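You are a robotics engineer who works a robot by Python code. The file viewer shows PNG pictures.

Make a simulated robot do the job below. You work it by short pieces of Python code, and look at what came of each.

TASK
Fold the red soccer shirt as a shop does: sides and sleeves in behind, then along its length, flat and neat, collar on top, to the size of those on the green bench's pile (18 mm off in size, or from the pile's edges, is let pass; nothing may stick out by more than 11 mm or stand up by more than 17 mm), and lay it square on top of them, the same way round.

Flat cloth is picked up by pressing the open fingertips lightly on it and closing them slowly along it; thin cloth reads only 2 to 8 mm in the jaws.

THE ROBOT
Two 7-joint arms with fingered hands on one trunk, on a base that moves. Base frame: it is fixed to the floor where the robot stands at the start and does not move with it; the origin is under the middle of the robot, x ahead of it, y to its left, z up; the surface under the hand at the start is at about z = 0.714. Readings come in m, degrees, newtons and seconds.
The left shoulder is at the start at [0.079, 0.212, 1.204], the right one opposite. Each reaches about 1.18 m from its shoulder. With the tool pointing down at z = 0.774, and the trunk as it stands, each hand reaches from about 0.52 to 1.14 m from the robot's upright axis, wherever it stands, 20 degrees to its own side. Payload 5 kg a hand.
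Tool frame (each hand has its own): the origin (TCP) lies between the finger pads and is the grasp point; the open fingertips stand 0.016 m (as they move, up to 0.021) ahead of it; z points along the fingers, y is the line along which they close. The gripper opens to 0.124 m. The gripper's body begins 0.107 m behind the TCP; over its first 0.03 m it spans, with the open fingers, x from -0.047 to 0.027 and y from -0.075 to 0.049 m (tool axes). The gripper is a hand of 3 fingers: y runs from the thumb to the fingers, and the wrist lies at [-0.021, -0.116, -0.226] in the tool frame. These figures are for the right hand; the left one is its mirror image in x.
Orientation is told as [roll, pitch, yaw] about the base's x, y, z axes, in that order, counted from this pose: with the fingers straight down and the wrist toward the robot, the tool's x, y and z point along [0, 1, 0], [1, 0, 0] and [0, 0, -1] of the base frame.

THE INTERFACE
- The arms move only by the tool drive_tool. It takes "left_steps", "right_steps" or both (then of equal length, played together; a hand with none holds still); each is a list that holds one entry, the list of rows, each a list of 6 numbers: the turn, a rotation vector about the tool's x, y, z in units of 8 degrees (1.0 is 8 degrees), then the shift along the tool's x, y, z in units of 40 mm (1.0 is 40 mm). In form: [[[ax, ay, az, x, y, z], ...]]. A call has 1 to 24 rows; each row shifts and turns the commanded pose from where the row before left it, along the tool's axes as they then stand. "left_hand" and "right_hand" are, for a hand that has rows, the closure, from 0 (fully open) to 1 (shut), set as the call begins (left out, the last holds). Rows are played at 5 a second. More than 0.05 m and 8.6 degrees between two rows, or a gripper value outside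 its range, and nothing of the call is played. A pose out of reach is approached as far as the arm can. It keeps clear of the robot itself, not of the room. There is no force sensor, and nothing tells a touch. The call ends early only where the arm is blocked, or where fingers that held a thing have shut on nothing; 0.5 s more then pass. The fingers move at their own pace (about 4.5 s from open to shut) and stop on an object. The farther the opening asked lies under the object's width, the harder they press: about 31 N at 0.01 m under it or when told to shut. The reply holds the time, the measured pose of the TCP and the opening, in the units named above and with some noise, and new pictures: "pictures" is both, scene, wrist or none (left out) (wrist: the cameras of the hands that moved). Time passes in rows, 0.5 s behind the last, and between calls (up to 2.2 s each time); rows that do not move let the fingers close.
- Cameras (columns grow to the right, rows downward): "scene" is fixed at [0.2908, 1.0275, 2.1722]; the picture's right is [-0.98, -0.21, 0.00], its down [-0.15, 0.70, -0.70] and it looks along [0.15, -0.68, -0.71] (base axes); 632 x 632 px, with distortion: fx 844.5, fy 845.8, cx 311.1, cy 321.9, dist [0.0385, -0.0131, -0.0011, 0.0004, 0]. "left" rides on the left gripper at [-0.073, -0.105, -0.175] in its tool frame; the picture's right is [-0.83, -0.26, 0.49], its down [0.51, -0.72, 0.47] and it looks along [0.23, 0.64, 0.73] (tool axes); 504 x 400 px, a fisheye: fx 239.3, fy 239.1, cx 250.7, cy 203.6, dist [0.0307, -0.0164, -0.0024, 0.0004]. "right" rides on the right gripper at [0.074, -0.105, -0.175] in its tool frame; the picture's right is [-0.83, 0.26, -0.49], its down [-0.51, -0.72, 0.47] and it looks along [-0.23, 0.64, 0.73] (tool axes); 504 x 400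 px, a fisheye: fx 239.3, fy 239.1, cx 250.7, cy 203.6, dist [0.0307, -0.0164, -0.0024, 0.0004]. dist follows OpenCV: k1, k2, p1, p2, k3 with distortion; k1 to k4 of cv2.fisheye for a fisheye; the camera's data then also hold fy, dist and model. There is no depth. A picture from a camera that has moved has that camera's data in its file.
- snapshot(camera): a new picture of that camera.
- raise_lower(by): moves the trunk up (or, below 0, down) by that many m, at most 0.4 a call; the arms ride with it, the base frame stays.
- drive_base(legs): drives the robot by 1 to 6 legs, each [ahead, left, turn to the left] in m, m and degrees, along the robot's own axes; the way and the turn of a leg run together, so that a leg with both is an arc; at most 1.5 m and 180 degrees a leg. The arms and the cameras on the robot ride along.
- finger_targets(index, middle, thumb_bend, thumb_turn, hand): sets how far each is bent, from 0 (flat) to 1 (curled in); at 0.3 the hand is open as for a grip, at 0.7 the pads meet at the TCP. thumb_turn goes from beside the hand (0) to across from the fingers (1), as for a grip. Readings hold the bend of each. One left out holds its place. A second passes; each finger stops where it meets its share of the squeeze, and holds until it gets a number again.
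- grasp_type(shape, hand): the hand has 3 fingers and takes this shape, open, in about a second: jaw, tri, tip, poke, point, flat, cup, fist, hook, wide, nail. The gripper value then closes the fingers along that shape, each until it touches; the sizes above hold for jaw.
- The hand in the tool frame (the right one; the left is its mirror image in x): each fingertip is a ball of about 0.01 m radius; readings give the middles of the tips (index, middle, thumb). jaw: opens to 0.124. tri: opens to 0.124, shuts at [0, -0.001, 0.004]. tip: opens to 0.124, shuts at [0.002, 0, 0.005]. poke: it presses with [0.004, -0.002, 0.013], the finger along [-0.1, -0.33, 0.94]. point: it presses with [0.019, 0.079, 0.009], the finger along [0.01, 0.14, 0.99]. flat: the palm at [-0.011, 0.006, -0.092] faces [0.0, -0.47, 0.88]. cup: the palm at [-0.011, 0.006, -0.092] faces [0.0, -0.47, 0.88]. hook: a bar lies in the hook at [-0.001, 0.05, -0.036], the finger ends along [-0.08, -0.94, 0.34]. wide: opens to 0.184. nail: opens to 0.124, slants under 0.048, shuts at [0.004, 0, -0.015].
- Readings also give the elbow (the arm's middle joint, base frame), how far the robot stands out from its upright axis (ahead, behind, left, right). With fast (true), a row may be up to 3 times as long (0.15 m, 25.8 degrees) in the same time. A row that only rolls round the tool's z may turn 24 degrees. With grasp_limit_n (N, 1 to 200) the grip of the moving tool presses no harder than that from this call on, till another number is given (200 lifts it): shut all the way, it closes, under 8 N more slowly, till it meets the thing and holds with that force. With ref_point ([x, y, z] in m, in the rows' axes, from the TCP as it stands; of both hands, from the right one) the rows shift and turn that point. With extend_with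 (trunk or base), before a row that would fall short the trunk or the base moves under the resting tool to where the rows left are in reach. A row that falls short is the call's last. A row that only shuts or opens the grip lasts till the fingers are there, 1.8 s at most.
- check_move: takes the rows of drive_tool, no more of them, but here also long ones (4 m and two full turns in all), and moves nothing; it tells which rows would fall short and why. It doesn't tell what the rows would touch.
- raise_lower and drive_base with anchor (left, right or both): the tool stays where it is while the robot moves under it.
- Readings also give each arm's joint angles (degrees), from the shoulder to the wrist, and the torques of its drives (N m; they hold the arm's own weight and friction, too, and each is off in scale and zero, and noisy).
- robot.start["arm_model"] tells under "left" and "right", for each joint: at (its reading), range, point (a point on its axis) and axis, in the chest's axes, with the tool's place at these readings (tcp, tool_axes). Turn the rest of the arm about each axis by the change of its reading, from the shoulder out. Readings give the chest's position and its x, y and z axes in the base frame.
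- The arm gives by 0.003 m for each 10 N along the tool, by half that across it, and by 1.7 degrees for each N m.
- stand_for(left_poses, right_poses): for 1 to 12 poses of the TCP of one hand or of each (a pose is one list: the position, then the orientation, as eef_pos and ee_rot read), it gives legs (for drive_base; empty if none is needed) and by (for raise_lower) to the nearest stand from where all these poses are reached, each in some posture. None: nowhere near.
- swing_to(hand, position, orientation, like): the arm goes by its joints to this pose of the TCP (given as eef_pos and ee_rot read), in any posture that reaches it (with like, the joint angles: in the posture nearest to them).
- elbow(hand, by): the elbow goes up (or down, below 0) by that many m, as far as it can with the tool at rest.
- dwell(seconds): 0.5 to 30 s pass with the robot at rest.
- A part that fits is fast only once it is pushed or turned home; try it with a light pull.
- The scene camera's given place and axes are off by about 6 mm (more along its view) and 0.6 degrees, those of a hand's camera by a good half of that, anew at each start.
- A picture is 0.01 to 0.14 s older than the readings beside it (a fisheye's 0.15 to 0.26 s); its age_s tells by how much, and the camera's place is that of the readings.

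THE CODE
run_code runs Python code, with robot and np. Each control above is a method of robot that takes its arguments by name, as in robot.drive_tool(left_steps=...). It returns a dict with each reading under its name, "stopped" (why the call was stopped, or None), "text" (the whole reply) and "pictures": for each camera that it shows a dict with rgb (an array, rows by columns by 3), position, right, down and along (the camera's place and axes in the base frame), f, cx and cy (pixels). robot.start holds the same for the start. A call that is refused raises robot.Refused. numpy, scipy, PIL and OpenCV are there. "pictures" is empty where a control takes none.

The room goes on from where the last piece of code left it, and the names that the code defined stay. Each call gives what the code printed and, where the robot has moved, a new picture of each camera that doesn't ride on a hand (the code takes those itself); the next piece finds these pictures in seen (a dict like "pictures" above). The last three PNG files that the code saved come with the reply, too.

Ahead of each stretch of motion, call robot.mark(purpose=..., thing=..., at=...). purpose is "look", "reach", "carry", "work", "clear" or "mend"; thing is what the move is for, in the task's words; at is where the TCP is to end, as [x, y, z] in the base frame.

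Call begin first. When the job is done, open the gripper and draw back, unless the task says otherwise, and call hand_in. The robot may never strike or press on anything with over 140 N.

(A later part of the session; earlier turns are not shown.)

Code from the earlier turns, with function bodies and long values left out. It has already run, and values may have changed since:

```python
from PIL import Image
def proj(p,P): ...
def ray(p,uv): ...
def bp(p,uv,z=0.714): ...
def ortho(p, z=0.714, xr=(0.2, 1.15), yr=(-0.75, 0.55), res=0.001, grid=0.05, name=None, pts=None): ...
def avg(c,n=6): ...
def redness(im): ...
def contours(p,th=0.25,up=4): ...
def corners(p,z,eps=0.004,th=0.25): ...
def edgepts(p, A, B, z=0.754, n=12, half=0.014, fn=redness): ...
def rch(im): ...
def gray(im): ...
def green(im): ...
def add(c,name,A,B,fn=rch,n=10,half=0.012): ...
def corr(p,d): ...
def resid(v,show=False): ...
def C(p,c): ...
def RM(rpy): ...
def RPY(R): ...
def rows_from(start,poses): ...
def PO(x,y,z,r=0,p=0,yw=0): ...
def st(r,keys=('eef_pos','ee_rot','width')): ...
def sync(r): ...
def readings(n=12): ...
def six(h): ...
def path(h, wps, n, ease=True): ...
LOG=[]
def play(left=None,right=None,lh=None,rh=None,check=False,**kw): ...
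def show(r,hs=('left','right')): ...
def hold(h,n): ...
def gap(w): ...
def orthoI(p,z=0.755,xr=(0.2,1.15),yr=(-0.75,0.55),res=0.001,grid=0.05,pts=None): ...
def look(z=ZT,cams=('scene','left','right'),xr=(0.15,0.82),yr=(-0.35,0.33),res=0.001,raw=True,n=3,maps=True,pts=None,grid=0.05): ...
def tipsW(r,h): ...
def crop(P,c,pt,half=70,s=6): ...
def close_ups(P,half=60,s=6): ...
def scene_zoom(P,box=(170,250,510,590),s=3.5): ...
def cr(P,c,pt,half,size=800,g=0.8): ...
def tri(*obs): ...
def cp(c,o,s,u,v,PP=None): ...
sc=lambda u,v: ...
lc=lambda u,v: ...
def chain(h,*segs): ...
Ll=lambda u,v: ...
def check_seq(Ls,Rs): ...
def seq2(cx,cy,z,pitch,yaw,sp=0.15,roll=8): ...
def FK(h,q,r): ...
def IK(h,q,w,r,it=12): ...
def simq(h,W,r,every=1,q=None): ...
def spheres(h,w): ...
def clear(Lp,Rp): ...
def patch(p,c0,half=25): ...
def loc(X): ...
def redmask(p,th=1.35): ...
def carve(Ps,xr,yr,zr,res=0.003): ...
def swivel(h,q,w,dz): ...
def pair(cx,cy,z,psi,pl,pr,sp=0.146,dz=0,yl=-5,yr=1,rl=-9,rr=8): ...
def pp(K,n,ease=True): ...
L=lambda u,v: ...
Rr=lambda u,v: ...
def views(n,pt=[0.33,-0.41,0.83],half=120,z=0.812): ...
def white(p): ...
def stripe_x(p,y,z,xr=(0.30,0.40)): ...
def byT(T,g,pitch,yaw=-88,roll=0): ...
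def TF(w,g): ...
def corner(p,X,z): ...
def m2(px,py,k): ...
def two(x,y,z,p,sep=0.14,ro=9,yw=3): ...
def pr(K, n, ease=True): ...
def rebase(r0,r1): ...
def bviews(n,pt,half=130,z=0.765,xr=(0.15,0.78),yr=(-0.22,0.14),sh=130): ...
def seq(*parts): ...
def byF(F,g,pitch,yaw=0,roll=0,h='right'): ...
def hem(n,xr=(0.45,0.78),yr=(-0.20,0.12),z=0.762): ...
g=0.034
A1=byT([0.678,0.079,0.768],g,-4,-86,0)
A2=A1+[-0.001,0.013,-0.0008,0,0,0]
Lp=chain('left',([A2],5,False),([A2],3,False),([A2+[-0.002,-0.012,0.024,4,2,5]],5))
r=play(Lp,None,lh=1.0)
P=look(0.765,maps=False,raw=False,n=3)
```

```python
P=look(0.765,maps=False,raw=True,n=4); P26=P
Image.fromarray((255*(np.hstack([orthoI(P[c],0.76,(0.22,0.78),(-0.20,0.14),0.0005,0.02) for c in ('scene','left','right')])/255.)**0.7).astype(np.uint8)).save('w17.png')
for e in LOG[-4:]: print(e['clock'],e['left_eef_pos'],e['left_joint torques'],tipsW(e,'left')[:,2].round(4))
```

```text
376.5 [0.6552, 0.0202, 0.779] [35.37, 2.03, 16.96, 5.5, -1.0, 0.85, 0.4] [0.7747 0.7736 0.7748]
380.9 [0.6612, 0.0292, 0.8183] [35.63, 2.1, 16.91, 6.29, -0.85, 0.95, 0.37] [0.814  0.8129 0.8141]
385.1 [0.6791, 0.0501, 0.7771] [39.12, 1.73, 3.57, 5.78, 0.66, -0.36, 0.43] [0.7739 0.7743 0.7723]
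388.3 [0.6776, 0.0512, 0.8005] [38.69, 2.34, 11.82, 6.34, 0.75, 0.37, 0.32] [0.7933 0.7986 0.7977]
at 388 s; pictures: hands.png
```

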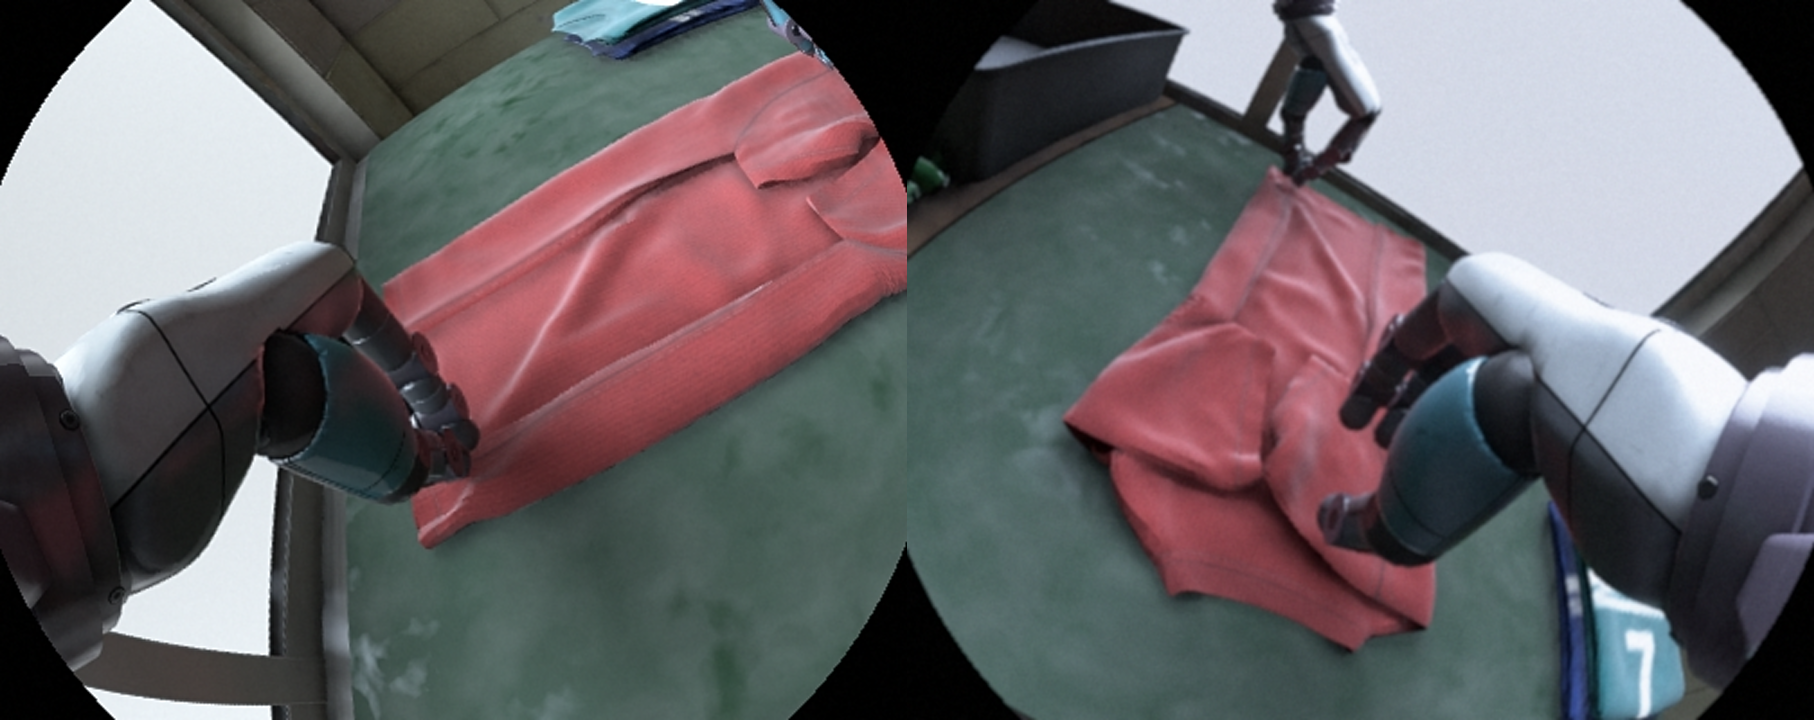

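View /workdir/runs/start0/w17.png

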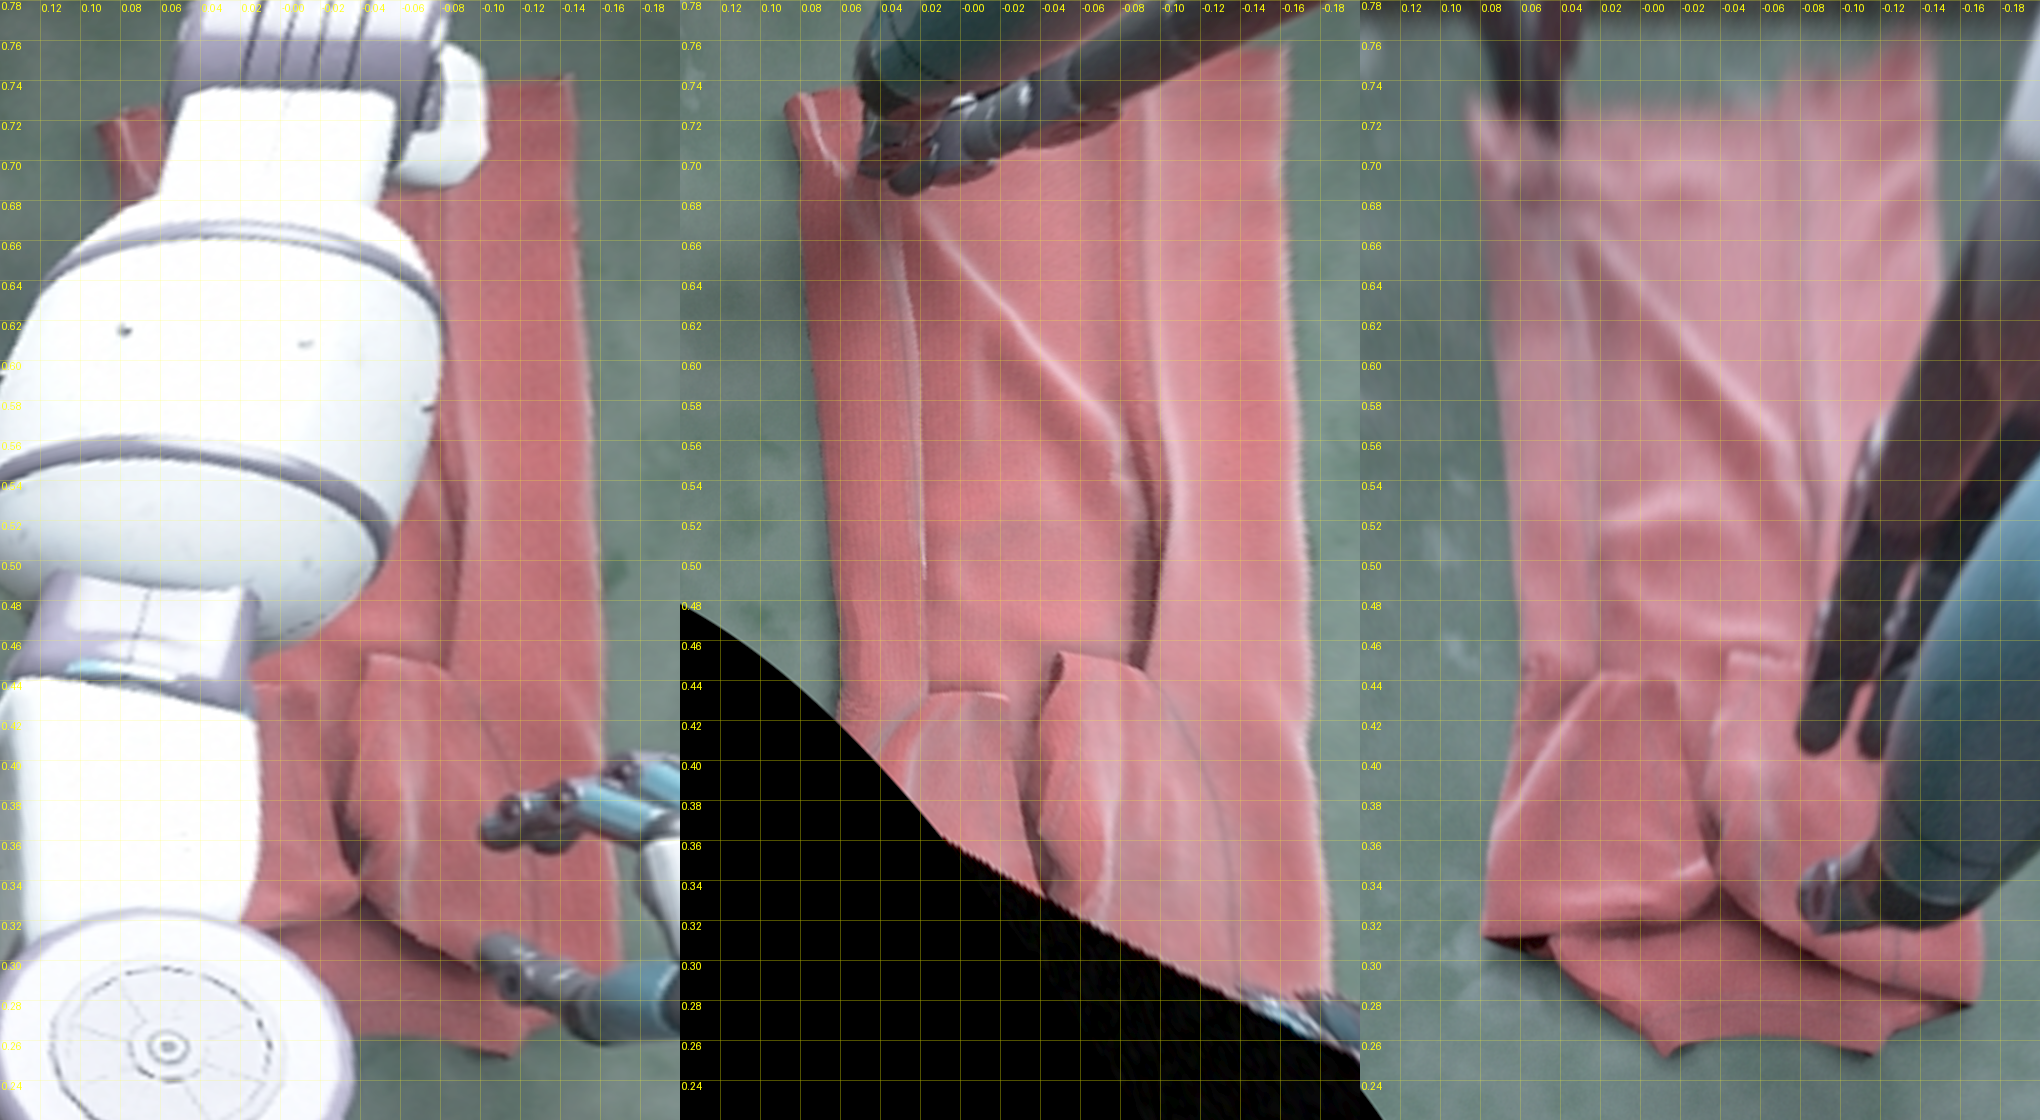

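```python
g=0.036
B1=byT([0.366,0.042,0.7712],g,-1,-88,0); print(B1.round(4),TF(B1,g))
Lp=chain('left',([[0.60,0.05,0.83,2,-2,-80],[0.43,0.025,0.82,0,-2,-86],B1+[0,0,0.014,0,0,0]],17),([B1],3))
Rp=path('right',[[0.345,-0.17,0.835,0,-8,25],[0.367,-0.19,0.83,0,-10,80]],20)
print(clear(Lp,Rp)); play(Lp,Rp,check=True); q=simq('right',Rp,r,6); q=simq('left',Lp,r,6)
```

```text
[  0.367    0.0136   0.7757   0.      -1.     -88.    ] (array([0.366 , 0.042 , 0.7712]), array([ 0.371 , -0.0142,  0.7712]))
[np.float64(0.243), np.float64(0.234), np.float64(0.223), np.float64(0.21), np.float64(0.197), np.float64(0.183), np.float64(0.165), np.float64(0.144), np.float64(0.122), np.float64(0.102), np.float64(0.084), np.float64(0.071), np.float64(0.061), np.float64(0.055), np.float64(0.052), np.float64(0.052), np.float64(0.053), np.float64(0.054), np.float64(0.056), np.float64(0.058)]
left_steps max step 0.025 1.2
right_steps max step 0.017 5.3
['every row is in reach']
right [ 0.331 -0.081  0.826 -0.    -8.    -0.67 ] q [ 39.  37. -52. 128.  -1. -84.  61.] e 0.0 elb [-0.03 -0.48  0.94] wr [ 0.19 -0.1   1.03]
right [ 0.344 -0.168  0.835 -0.    -8.    22.855] q [ 42.  56. -50. 126.  23. -55.  42.] e 0.0 elb [-0.05 -0.6   1.05] wr [ 0.22 -0.24  1.04]
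right [ 0.358 -0.186  0.834  0.    -8.651 54.145] q [ 57.  63. -62. 116.  67. -36.  -9.] e 0.0 elb [-0.02 -0.63  1.13] wr [ 0.29 -0.32  1.04]
right [ 0.366 -0.19   0.831  0.    -9.86  77.67 ] q [ 61.  59. -62. 105. 100. -46. -53.] e 0.0 elb [ 0.01 -0.61  1.12] wr [ 0.35 -0.34  1.03]
right [  0.367  -0.19    0.83    0.    -10.     80.   ] q [ 61.  59. -62. 104. 101. -48. -56.] e 0.0 elb [ 0.01 -0.61  1.12] wr [ 0.36 -0.34  1.03]
left [  0.667   0.053   0.803   3.694  -2.    -80.727] q [ 83.  18. -67.  45.  98. -59. -70.] e 0.0 elb [0.25 0.32 1.11] wr [0.65 0.18 1.03]
left [  0.558   0.046   0.829   1.296  -2.    -80.685] q [ 79.  31. -71.  74.  93. -56. -51.] e 0.0 elb [0.2  0.43 1.1 ] wr [0.55 0.17 1.05]
left [  0.42    0.023   0.818   0.     -1.961 -86.336] q [ 74.  39. -74.  96.  87. -54. -41.] e 0.0 elb [0.15 0.49 1.09] wr [0.43 0.15 1.04]
left [  0.367   0.014   0.78    0.     -1.    -88.   ] q [ 71.  40. -77. 101.  82. -51. -38.] e 0.0 elb [0.13 0.49 1.08] wr [0.38 0.13 1.  ]
left [  0.367   0.014   0.776   0.     -1.    -88.   ] q [ 71.  40. -77. 100.  82. -51. -39.] e 0.0 elb [0.13 0.49 1.07] wr [0.38 0.13 1.  ]
at 388 s; pictures: scene
```

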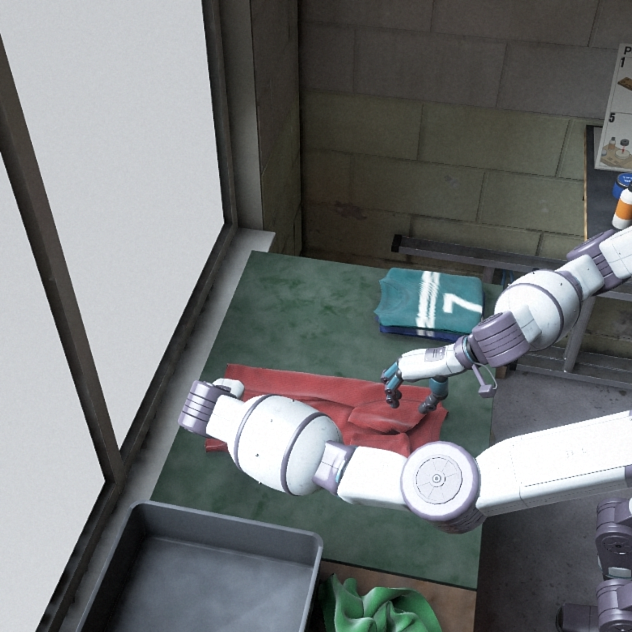

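```python
robot.mark(purpose='mend',thing='red soccer shirt (left sleeve)',at=list(B1[:3].round(3)))
r=play(Lp,Rp,lh=gap(g)); show(r); print(tipsW(r,'left').round(4))
P=look(0.765,maps=False,raw=False,n=3)
Image.fromarray(np.hstack([cr(P,'left',[0.366,0.0,0.77],100,900,0.55),cr(P,'right',[0.366,-0.03,0.77],100,900,0.55)])).save('w18.png')
Image.fromarray((255*(np.hstack([orthoI(P[c],0.765,(0.22,0.52),(-0.20,0.12),0.0004,0.02) for c in ('left','right')])/255.)**0.7).astype(np.uint8)).save('w19.png')
```

```text
t 392.9 None
left cmd [0.367  0.0136 0.7757] [  0.  -1. -88.] | is [0.3683, 0.0125, 0.7779] [0.4, -1.2, -88.1] w 0.0371
   tips [[-0.0079, 0.0278, 0.0048], [0.0162, 0.0284, 0.0053], [-0.0001, -0.0292, 0.0029]] bend [0.59, 0.58, 0.58, 1.0]
   q [70.9, 40.1, -76.8, 100.3, 81.7, -50.3, -38.7] tau [25.33, 9.46, 17.08, 6.07, 0.33, 0.97, 0.41] elb [0.1339, 0.4909, 1.0751]
right cmd [ 0.367 -0.19   0.83 ] [  0. -10.  80.] | is [0.3678, -0.1893, 0.8309] [-0.2, -10.2, 79.6] w 0.0365
   tips [[0.0077, 0.0273, 0.0054], [-0.0145, 0.0274, 0.0048], [-0.0008, -0.0293, 0.0031]] bend [0.58, 0.58, 0.58, 1.0]
   q [61.4, 59.0, -62.7, 104.4, 101.7, -47.2, -56.3] tau [27.42, 16.83, 16.32, 6.74, 0.81, 0.84, 0.08] elb [0.014, -0.6072, 1.1178]
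[[ 0.3614 -0.0156  0.7736]
 [ 0.3855 -0.0154  0.7733]
 [ 0.3673  0.0416  0.7744]]
left origin 154 137 scale 4.5
right origin 131 84 scale 4.5
at 393 s; pictures: scene, w18.png, w19.png
```

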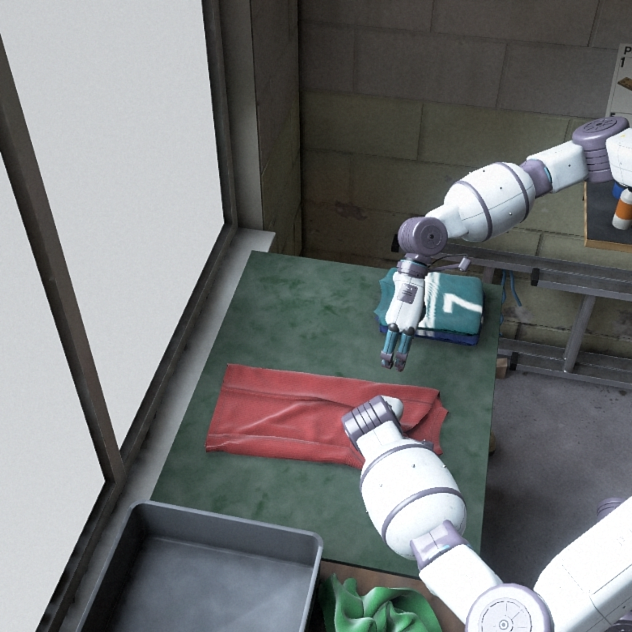

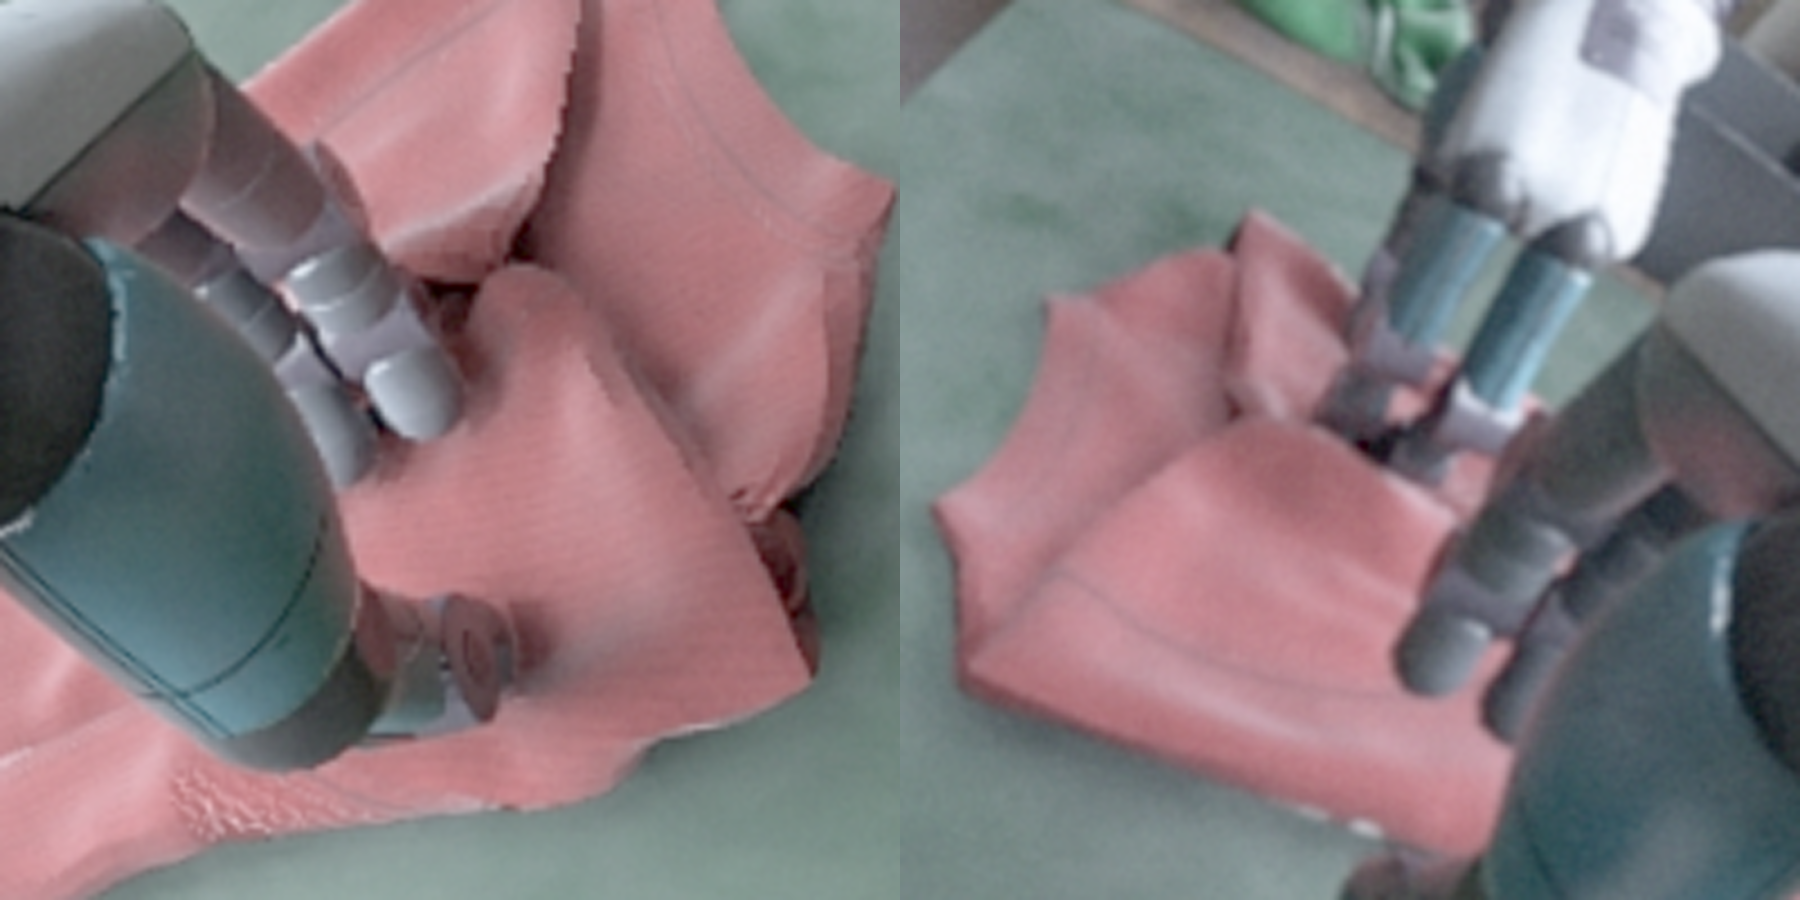

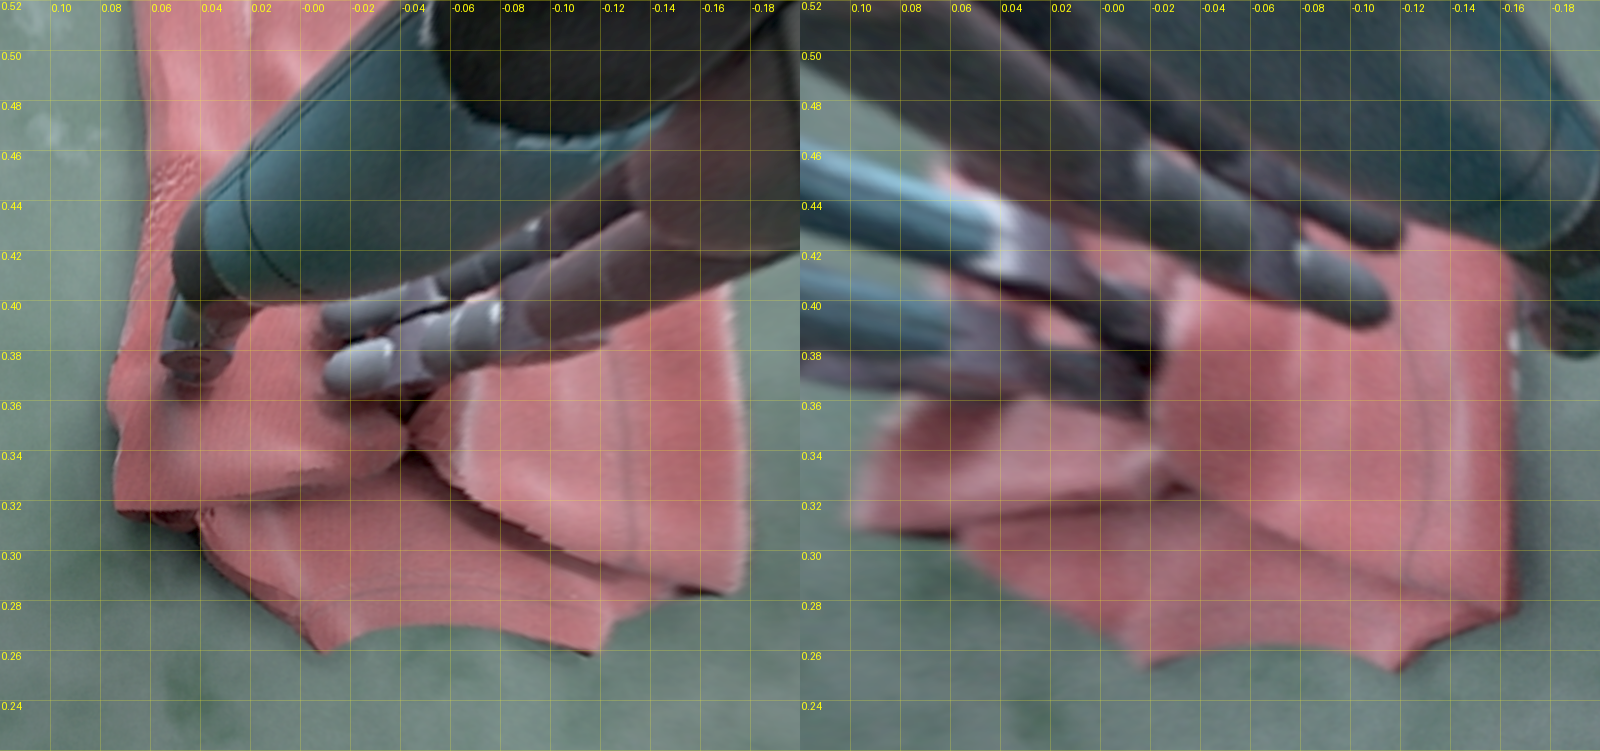

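```python
B2=B1+[0,0,-0.001,0,0,0]
Lp=chain('left',([B2],3,False),([B2],6,False),([B2+[0,0.012,0.036,0,-6,0]],5))
r=play(Lp,None,lh=1.0); show(r,('left',))
P=look(0.765,maps=False,raw=False,n=3)
Image.fromarray(np.hstack([cr(P,'left',[0.366,0.01,0.78],110,900,0.55),cr(P,'right',[0.366,-0.01,0.78],90,900,0.55)])).save('w20.png')
```

```text
t 398.1 None
left cmd [0.367  0.0256 0.8107] [ -0.  -7. -88.] | is [0.3681, 0.0246, 0.8133] [0.1, -6.9, -88.1] w 0.0
   tips [[-0.0067, 0.0088, 0.0058], [0.0169, 0.0033, 0.0055], [0.0004, -0.0097, 0.004]] bend [0.7, 0.71, 0.7, 1.0]
   q [70.4, 43.8, -73.8, 102.7, 89.2, -48.5, -43.8] tau [25.59, 9.39, 17.81, 6.09, 0.47, 0.92, 0.28] elb [0.1181, 0.5161, 1.0851]
left origin 157 138 scale 4.090909090909091
right origin 145 81 scale 5.0
at 398 s; pictures: scene, w20.png
```

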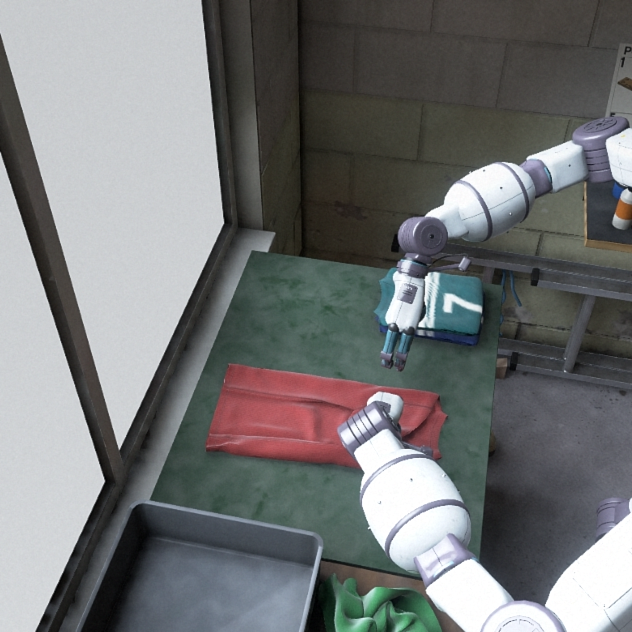

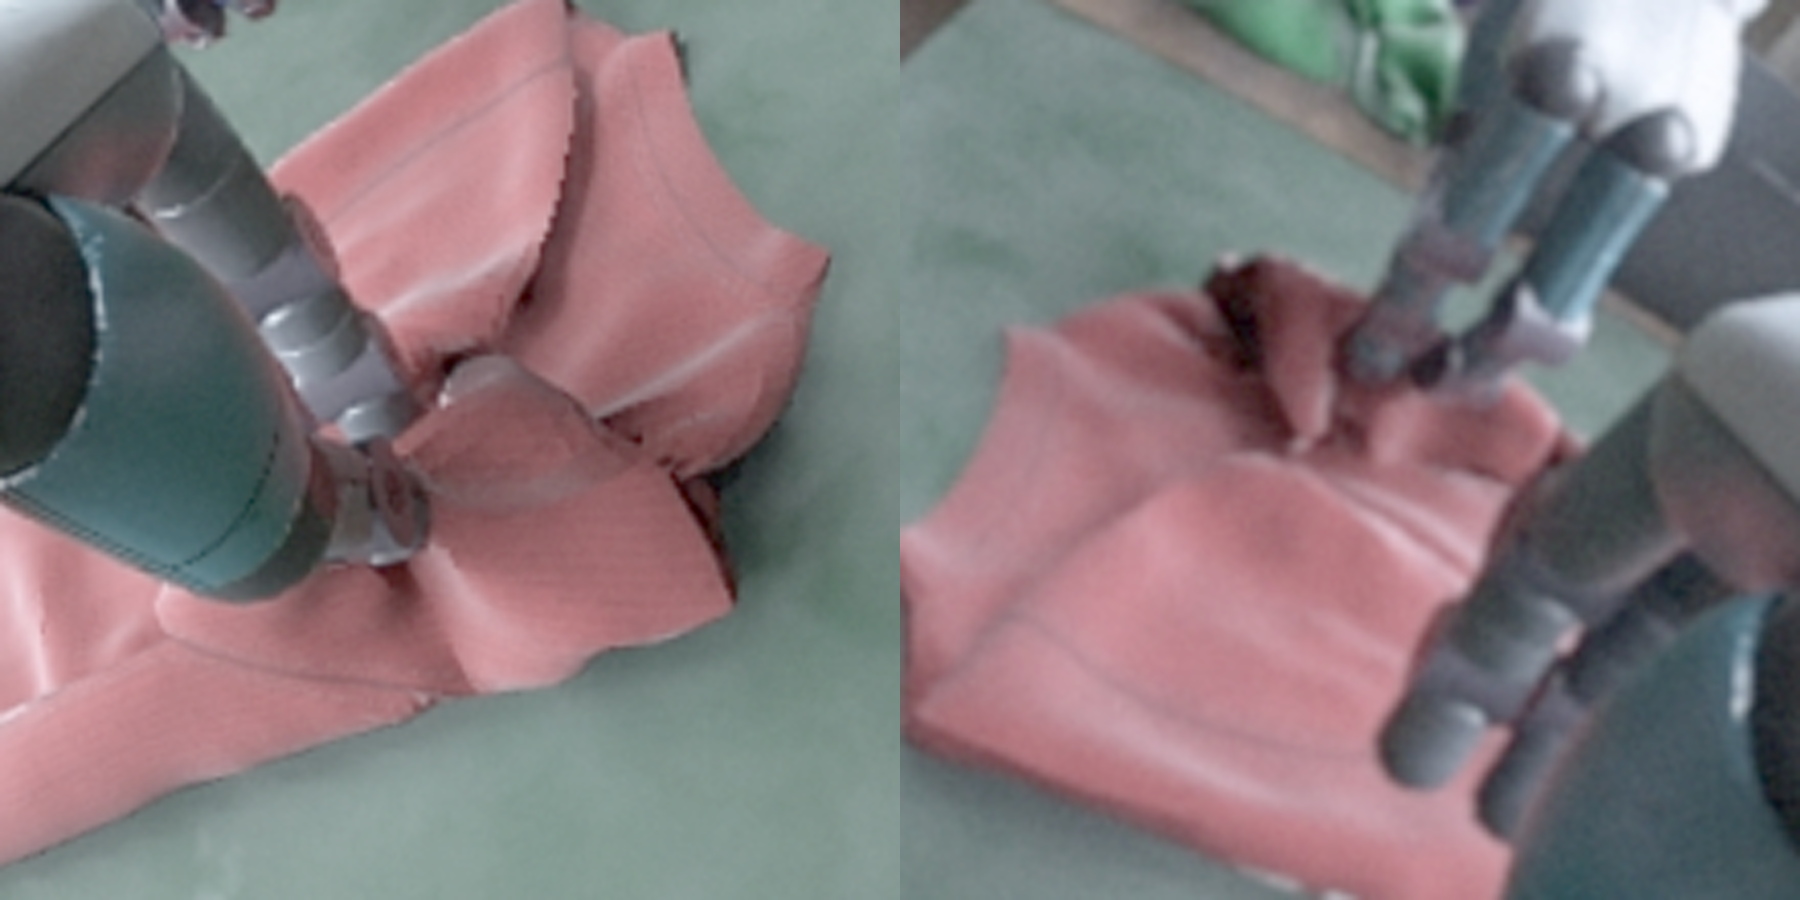

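```python
C1=byT([0.358,-0.096,0.7707],g,0,85,0); print(C1.round(4),TF(C1,g))
Lp=chain('left',([[0.365,0.07,0.825,0,-18,-88],[0.362,0.118,0.81,0,-30,-88]],10),([[0.362,0.118,0.81,0,-30,-88]],6,False))
Rp=chain('right',([[0.362,-0.12,0.82,0,-5,83],C1+[0,0,0.014,0,0,0]],13),([C1],3))
print(clear(Lp,Rp)); play(Lp,Rp,check=True)
robot.mark(purpose='mend',thing='red soccer shirt (right sleeve, rolled under)',at=list(C1[:3].round(3)))
r=play(Lp,Rp); show(r); print(tipsW(r,'right').round(4))
P=look(0.765,maps=False,raw=False,n=3)
Image.fromarray(np.hstack([cr(P,'left',[0.366,0.04,0.78],120,900,0.55),cr(P,'right',[0.366,-0.03,0.77],120,900,0.55)])).save('w21.png')
Image.fromarray(cr(P,'scene',[0.5,0.0,0.77],140,1120,0.65)).save('w22.png')
```

```text
[ 0.3605 -0.0676  0.7747  0.      0.     85.    ] (array([ 0.358 , -0.096 ,  0.7707]), array([ 0.3599, -0.0397,  0.7697]))
[np.float64(0.058), np.float64(0.059), np.float64(0.06), np.float64(0.062), np.float64(0.065), np.float64(0.068), np.float64(0.069), np.float64(0.07), np.float64(0.069), np.float64(0.067), np.float64(0.06), np.float64(0.056), np.float64(0.053), np.float64(0.054), np.float64(0.057), np.float64(0.057)]
left_steps max step 0.012 2.9
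right_steps max step 0.012 1.1
['every row is in reach']
t 401.7 None
left cmd [0.362 0.118 0.81 ] [  0. -30. -88.] | is [0.3631, 0.1169, 0.8119] [0.5, -30.1, -88.3] w 0.0
   tips [[-0.0067, 0.0088, 0.0058], [0.0169, 0.0033, 0.0055], [0.0004, -0.0097, 0.004]] bend [0.69, 0.71, 0.7, 1.0]
   q [52.3, 51.6, -55.8, 95.7, 125.5, -49.7, -85.5] tau [22.44, 20.19, 17.2, 7.88, 0.94, -0.13, 0.43] elb [0.016, 0.567, 1.0532]
right cmd [ 0.3605 -0.0676  0.7747] [ 0.  0. 85.] | is [0.362, -0.0671, 0.7772] [0.1, -0.1, 84.7] w 0.0368
   tips [[0.0077, 0.0273, 0.0054], [-0.0145, 0.0274, 0.0048], [-0.0008, -0.0293, 0.0031]] bend [0.58, 0.58, 0.58, 1.0]
   q [66.6, 44.3, -71.5, 102.4, 80.6, -52.7, -38.9] tau [29.58, 10.03, 15.37, 7.8, 0.45, 0.85, -0.04] elb [0.095, -0.5229, 1.0701]
[[ 0.3568 -0.0392  0.7719]
 [ 0.379  -0.0411  0.7724]
 [ 0.3601 -0.0963  0.774 ]]
left origin 146 110 scale 3.75
right origin 139 106 scale 3.75
scene origin 181 291 scale 4.0
at 402 s; pictures: scene, w21.png, w22.png
```

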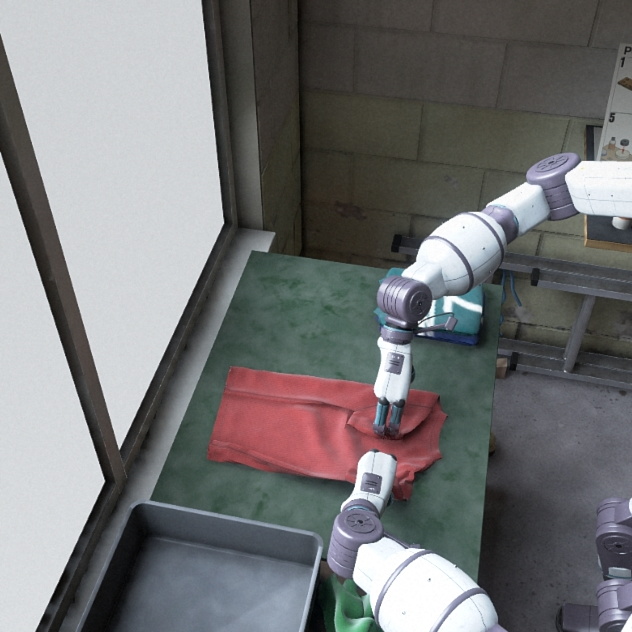

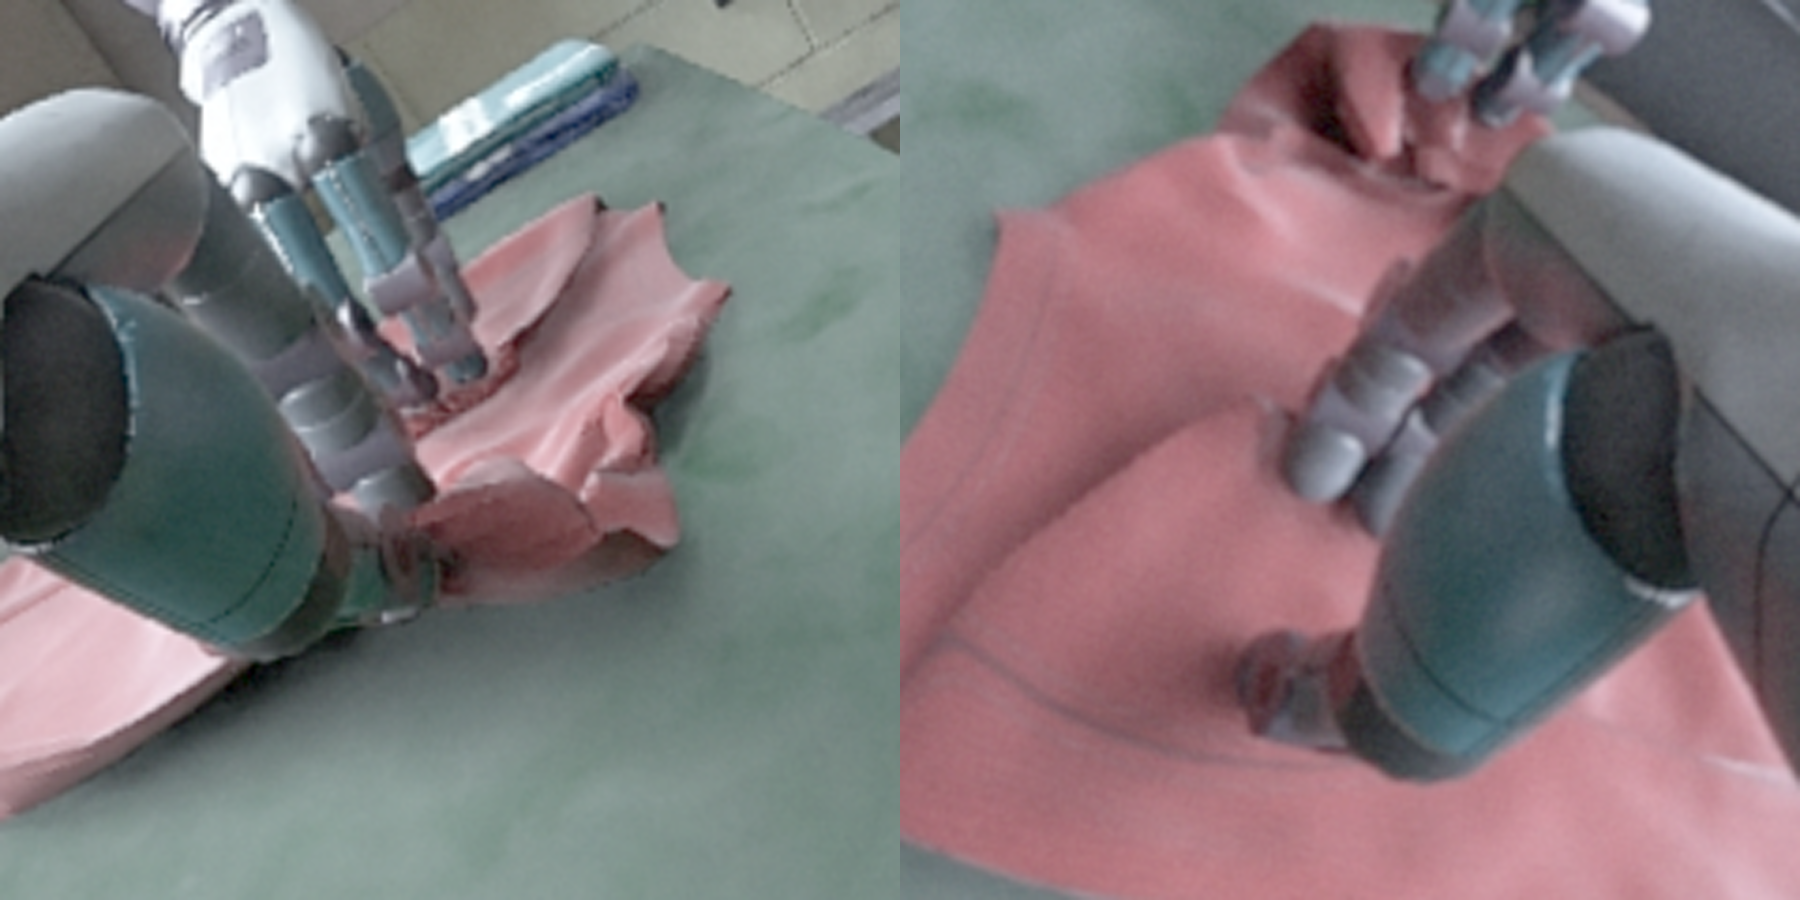

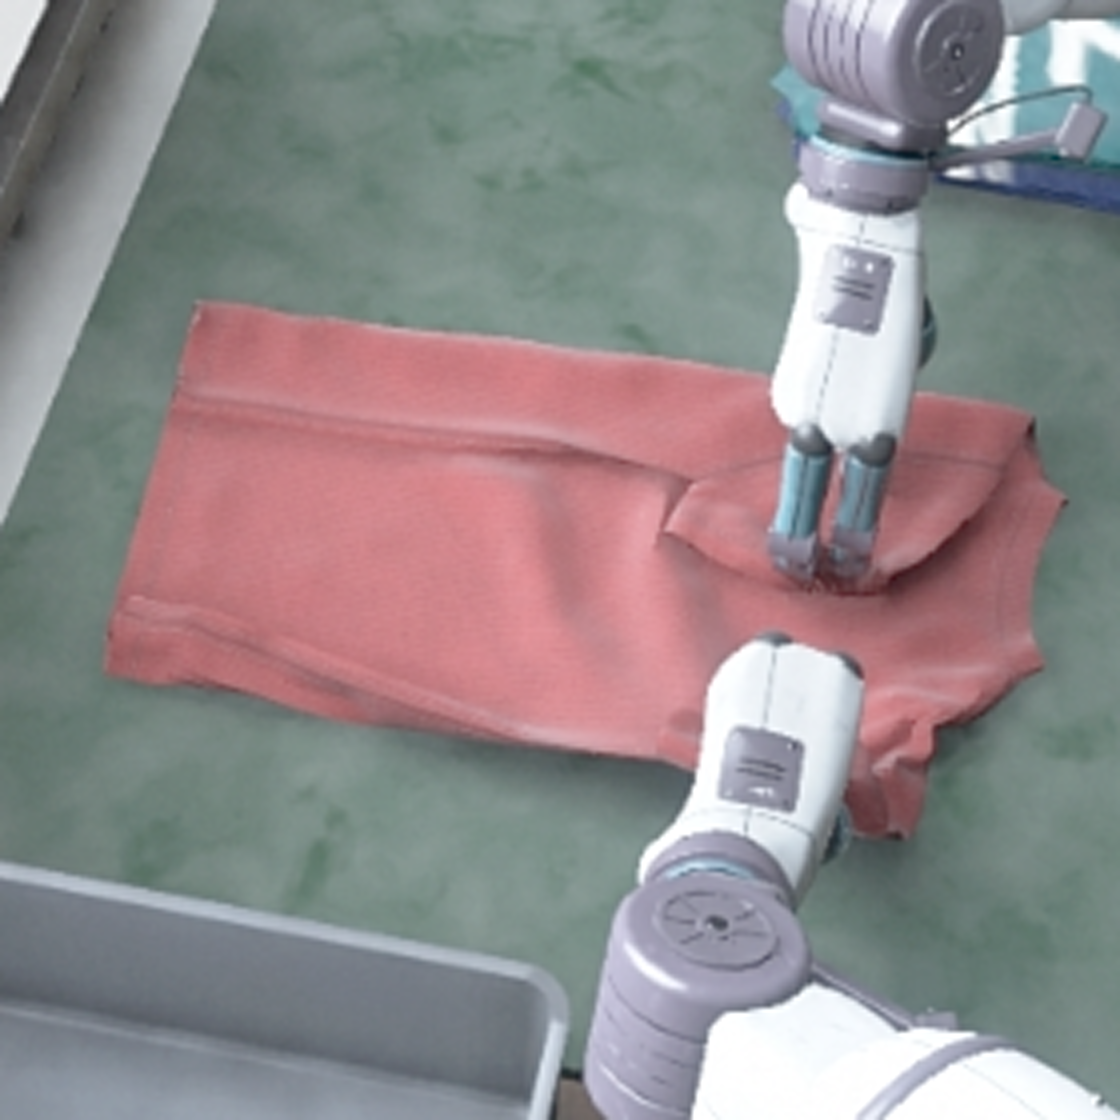

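```python
C2=C1+[0,0,-0.0015,0,0,0]
Rp=chain('right',([C2],3,False),([C2],6,False),([C2+[0,-0.004,0.04,0,0,0]],5))
r=play(None,Rp,rh=1.0); show(r,('right',))
P=look(0.765,maps=False,raw=False,n=3)
Image.fromarray(np.hstack([cr(P,'left',[0.35,-0.02,0.78],80,900,0.55),cr(P,'right',[0.366,-0.06,0.78],120,900,0.55)])).save('w23.png')
Image.fromarray((255*(orthoI(P['scene'],0.762,(0.22,0.78),(-0.20,0.16),0.0005,0.02)/255.)**0.7).astype(np.uint8)).save('w24.png')
```

```text
t 406.8 None
right cmd [ 0.3605 -0.0716  0.8132] [ 0.  0. 85.] | is [0.3615, -0.0716, 0.8143] [0.1, 0.0, 84.6] w 0.0
   tips [[0.01, 0.004, 0.005], [-0.0152, 0.0002, 0.0036], [0.001, -0.0143, 0.004]] bend [0.7, 0.72, 0.7, 1.0]
   q [68.9, 45.9, -71.1, 105.5, 81.7, -54.6, -36.6] tau [31.94, 9.39, 16.77, 7.97, 0.59, 0.97, 0.15] elb [0.0981, -0.5341, 1.088]
left origin 195 123 scale 5.625
right origin 122 138 scale 3.75
at 407 s; pictures: scene, w23.png, w24.png
```

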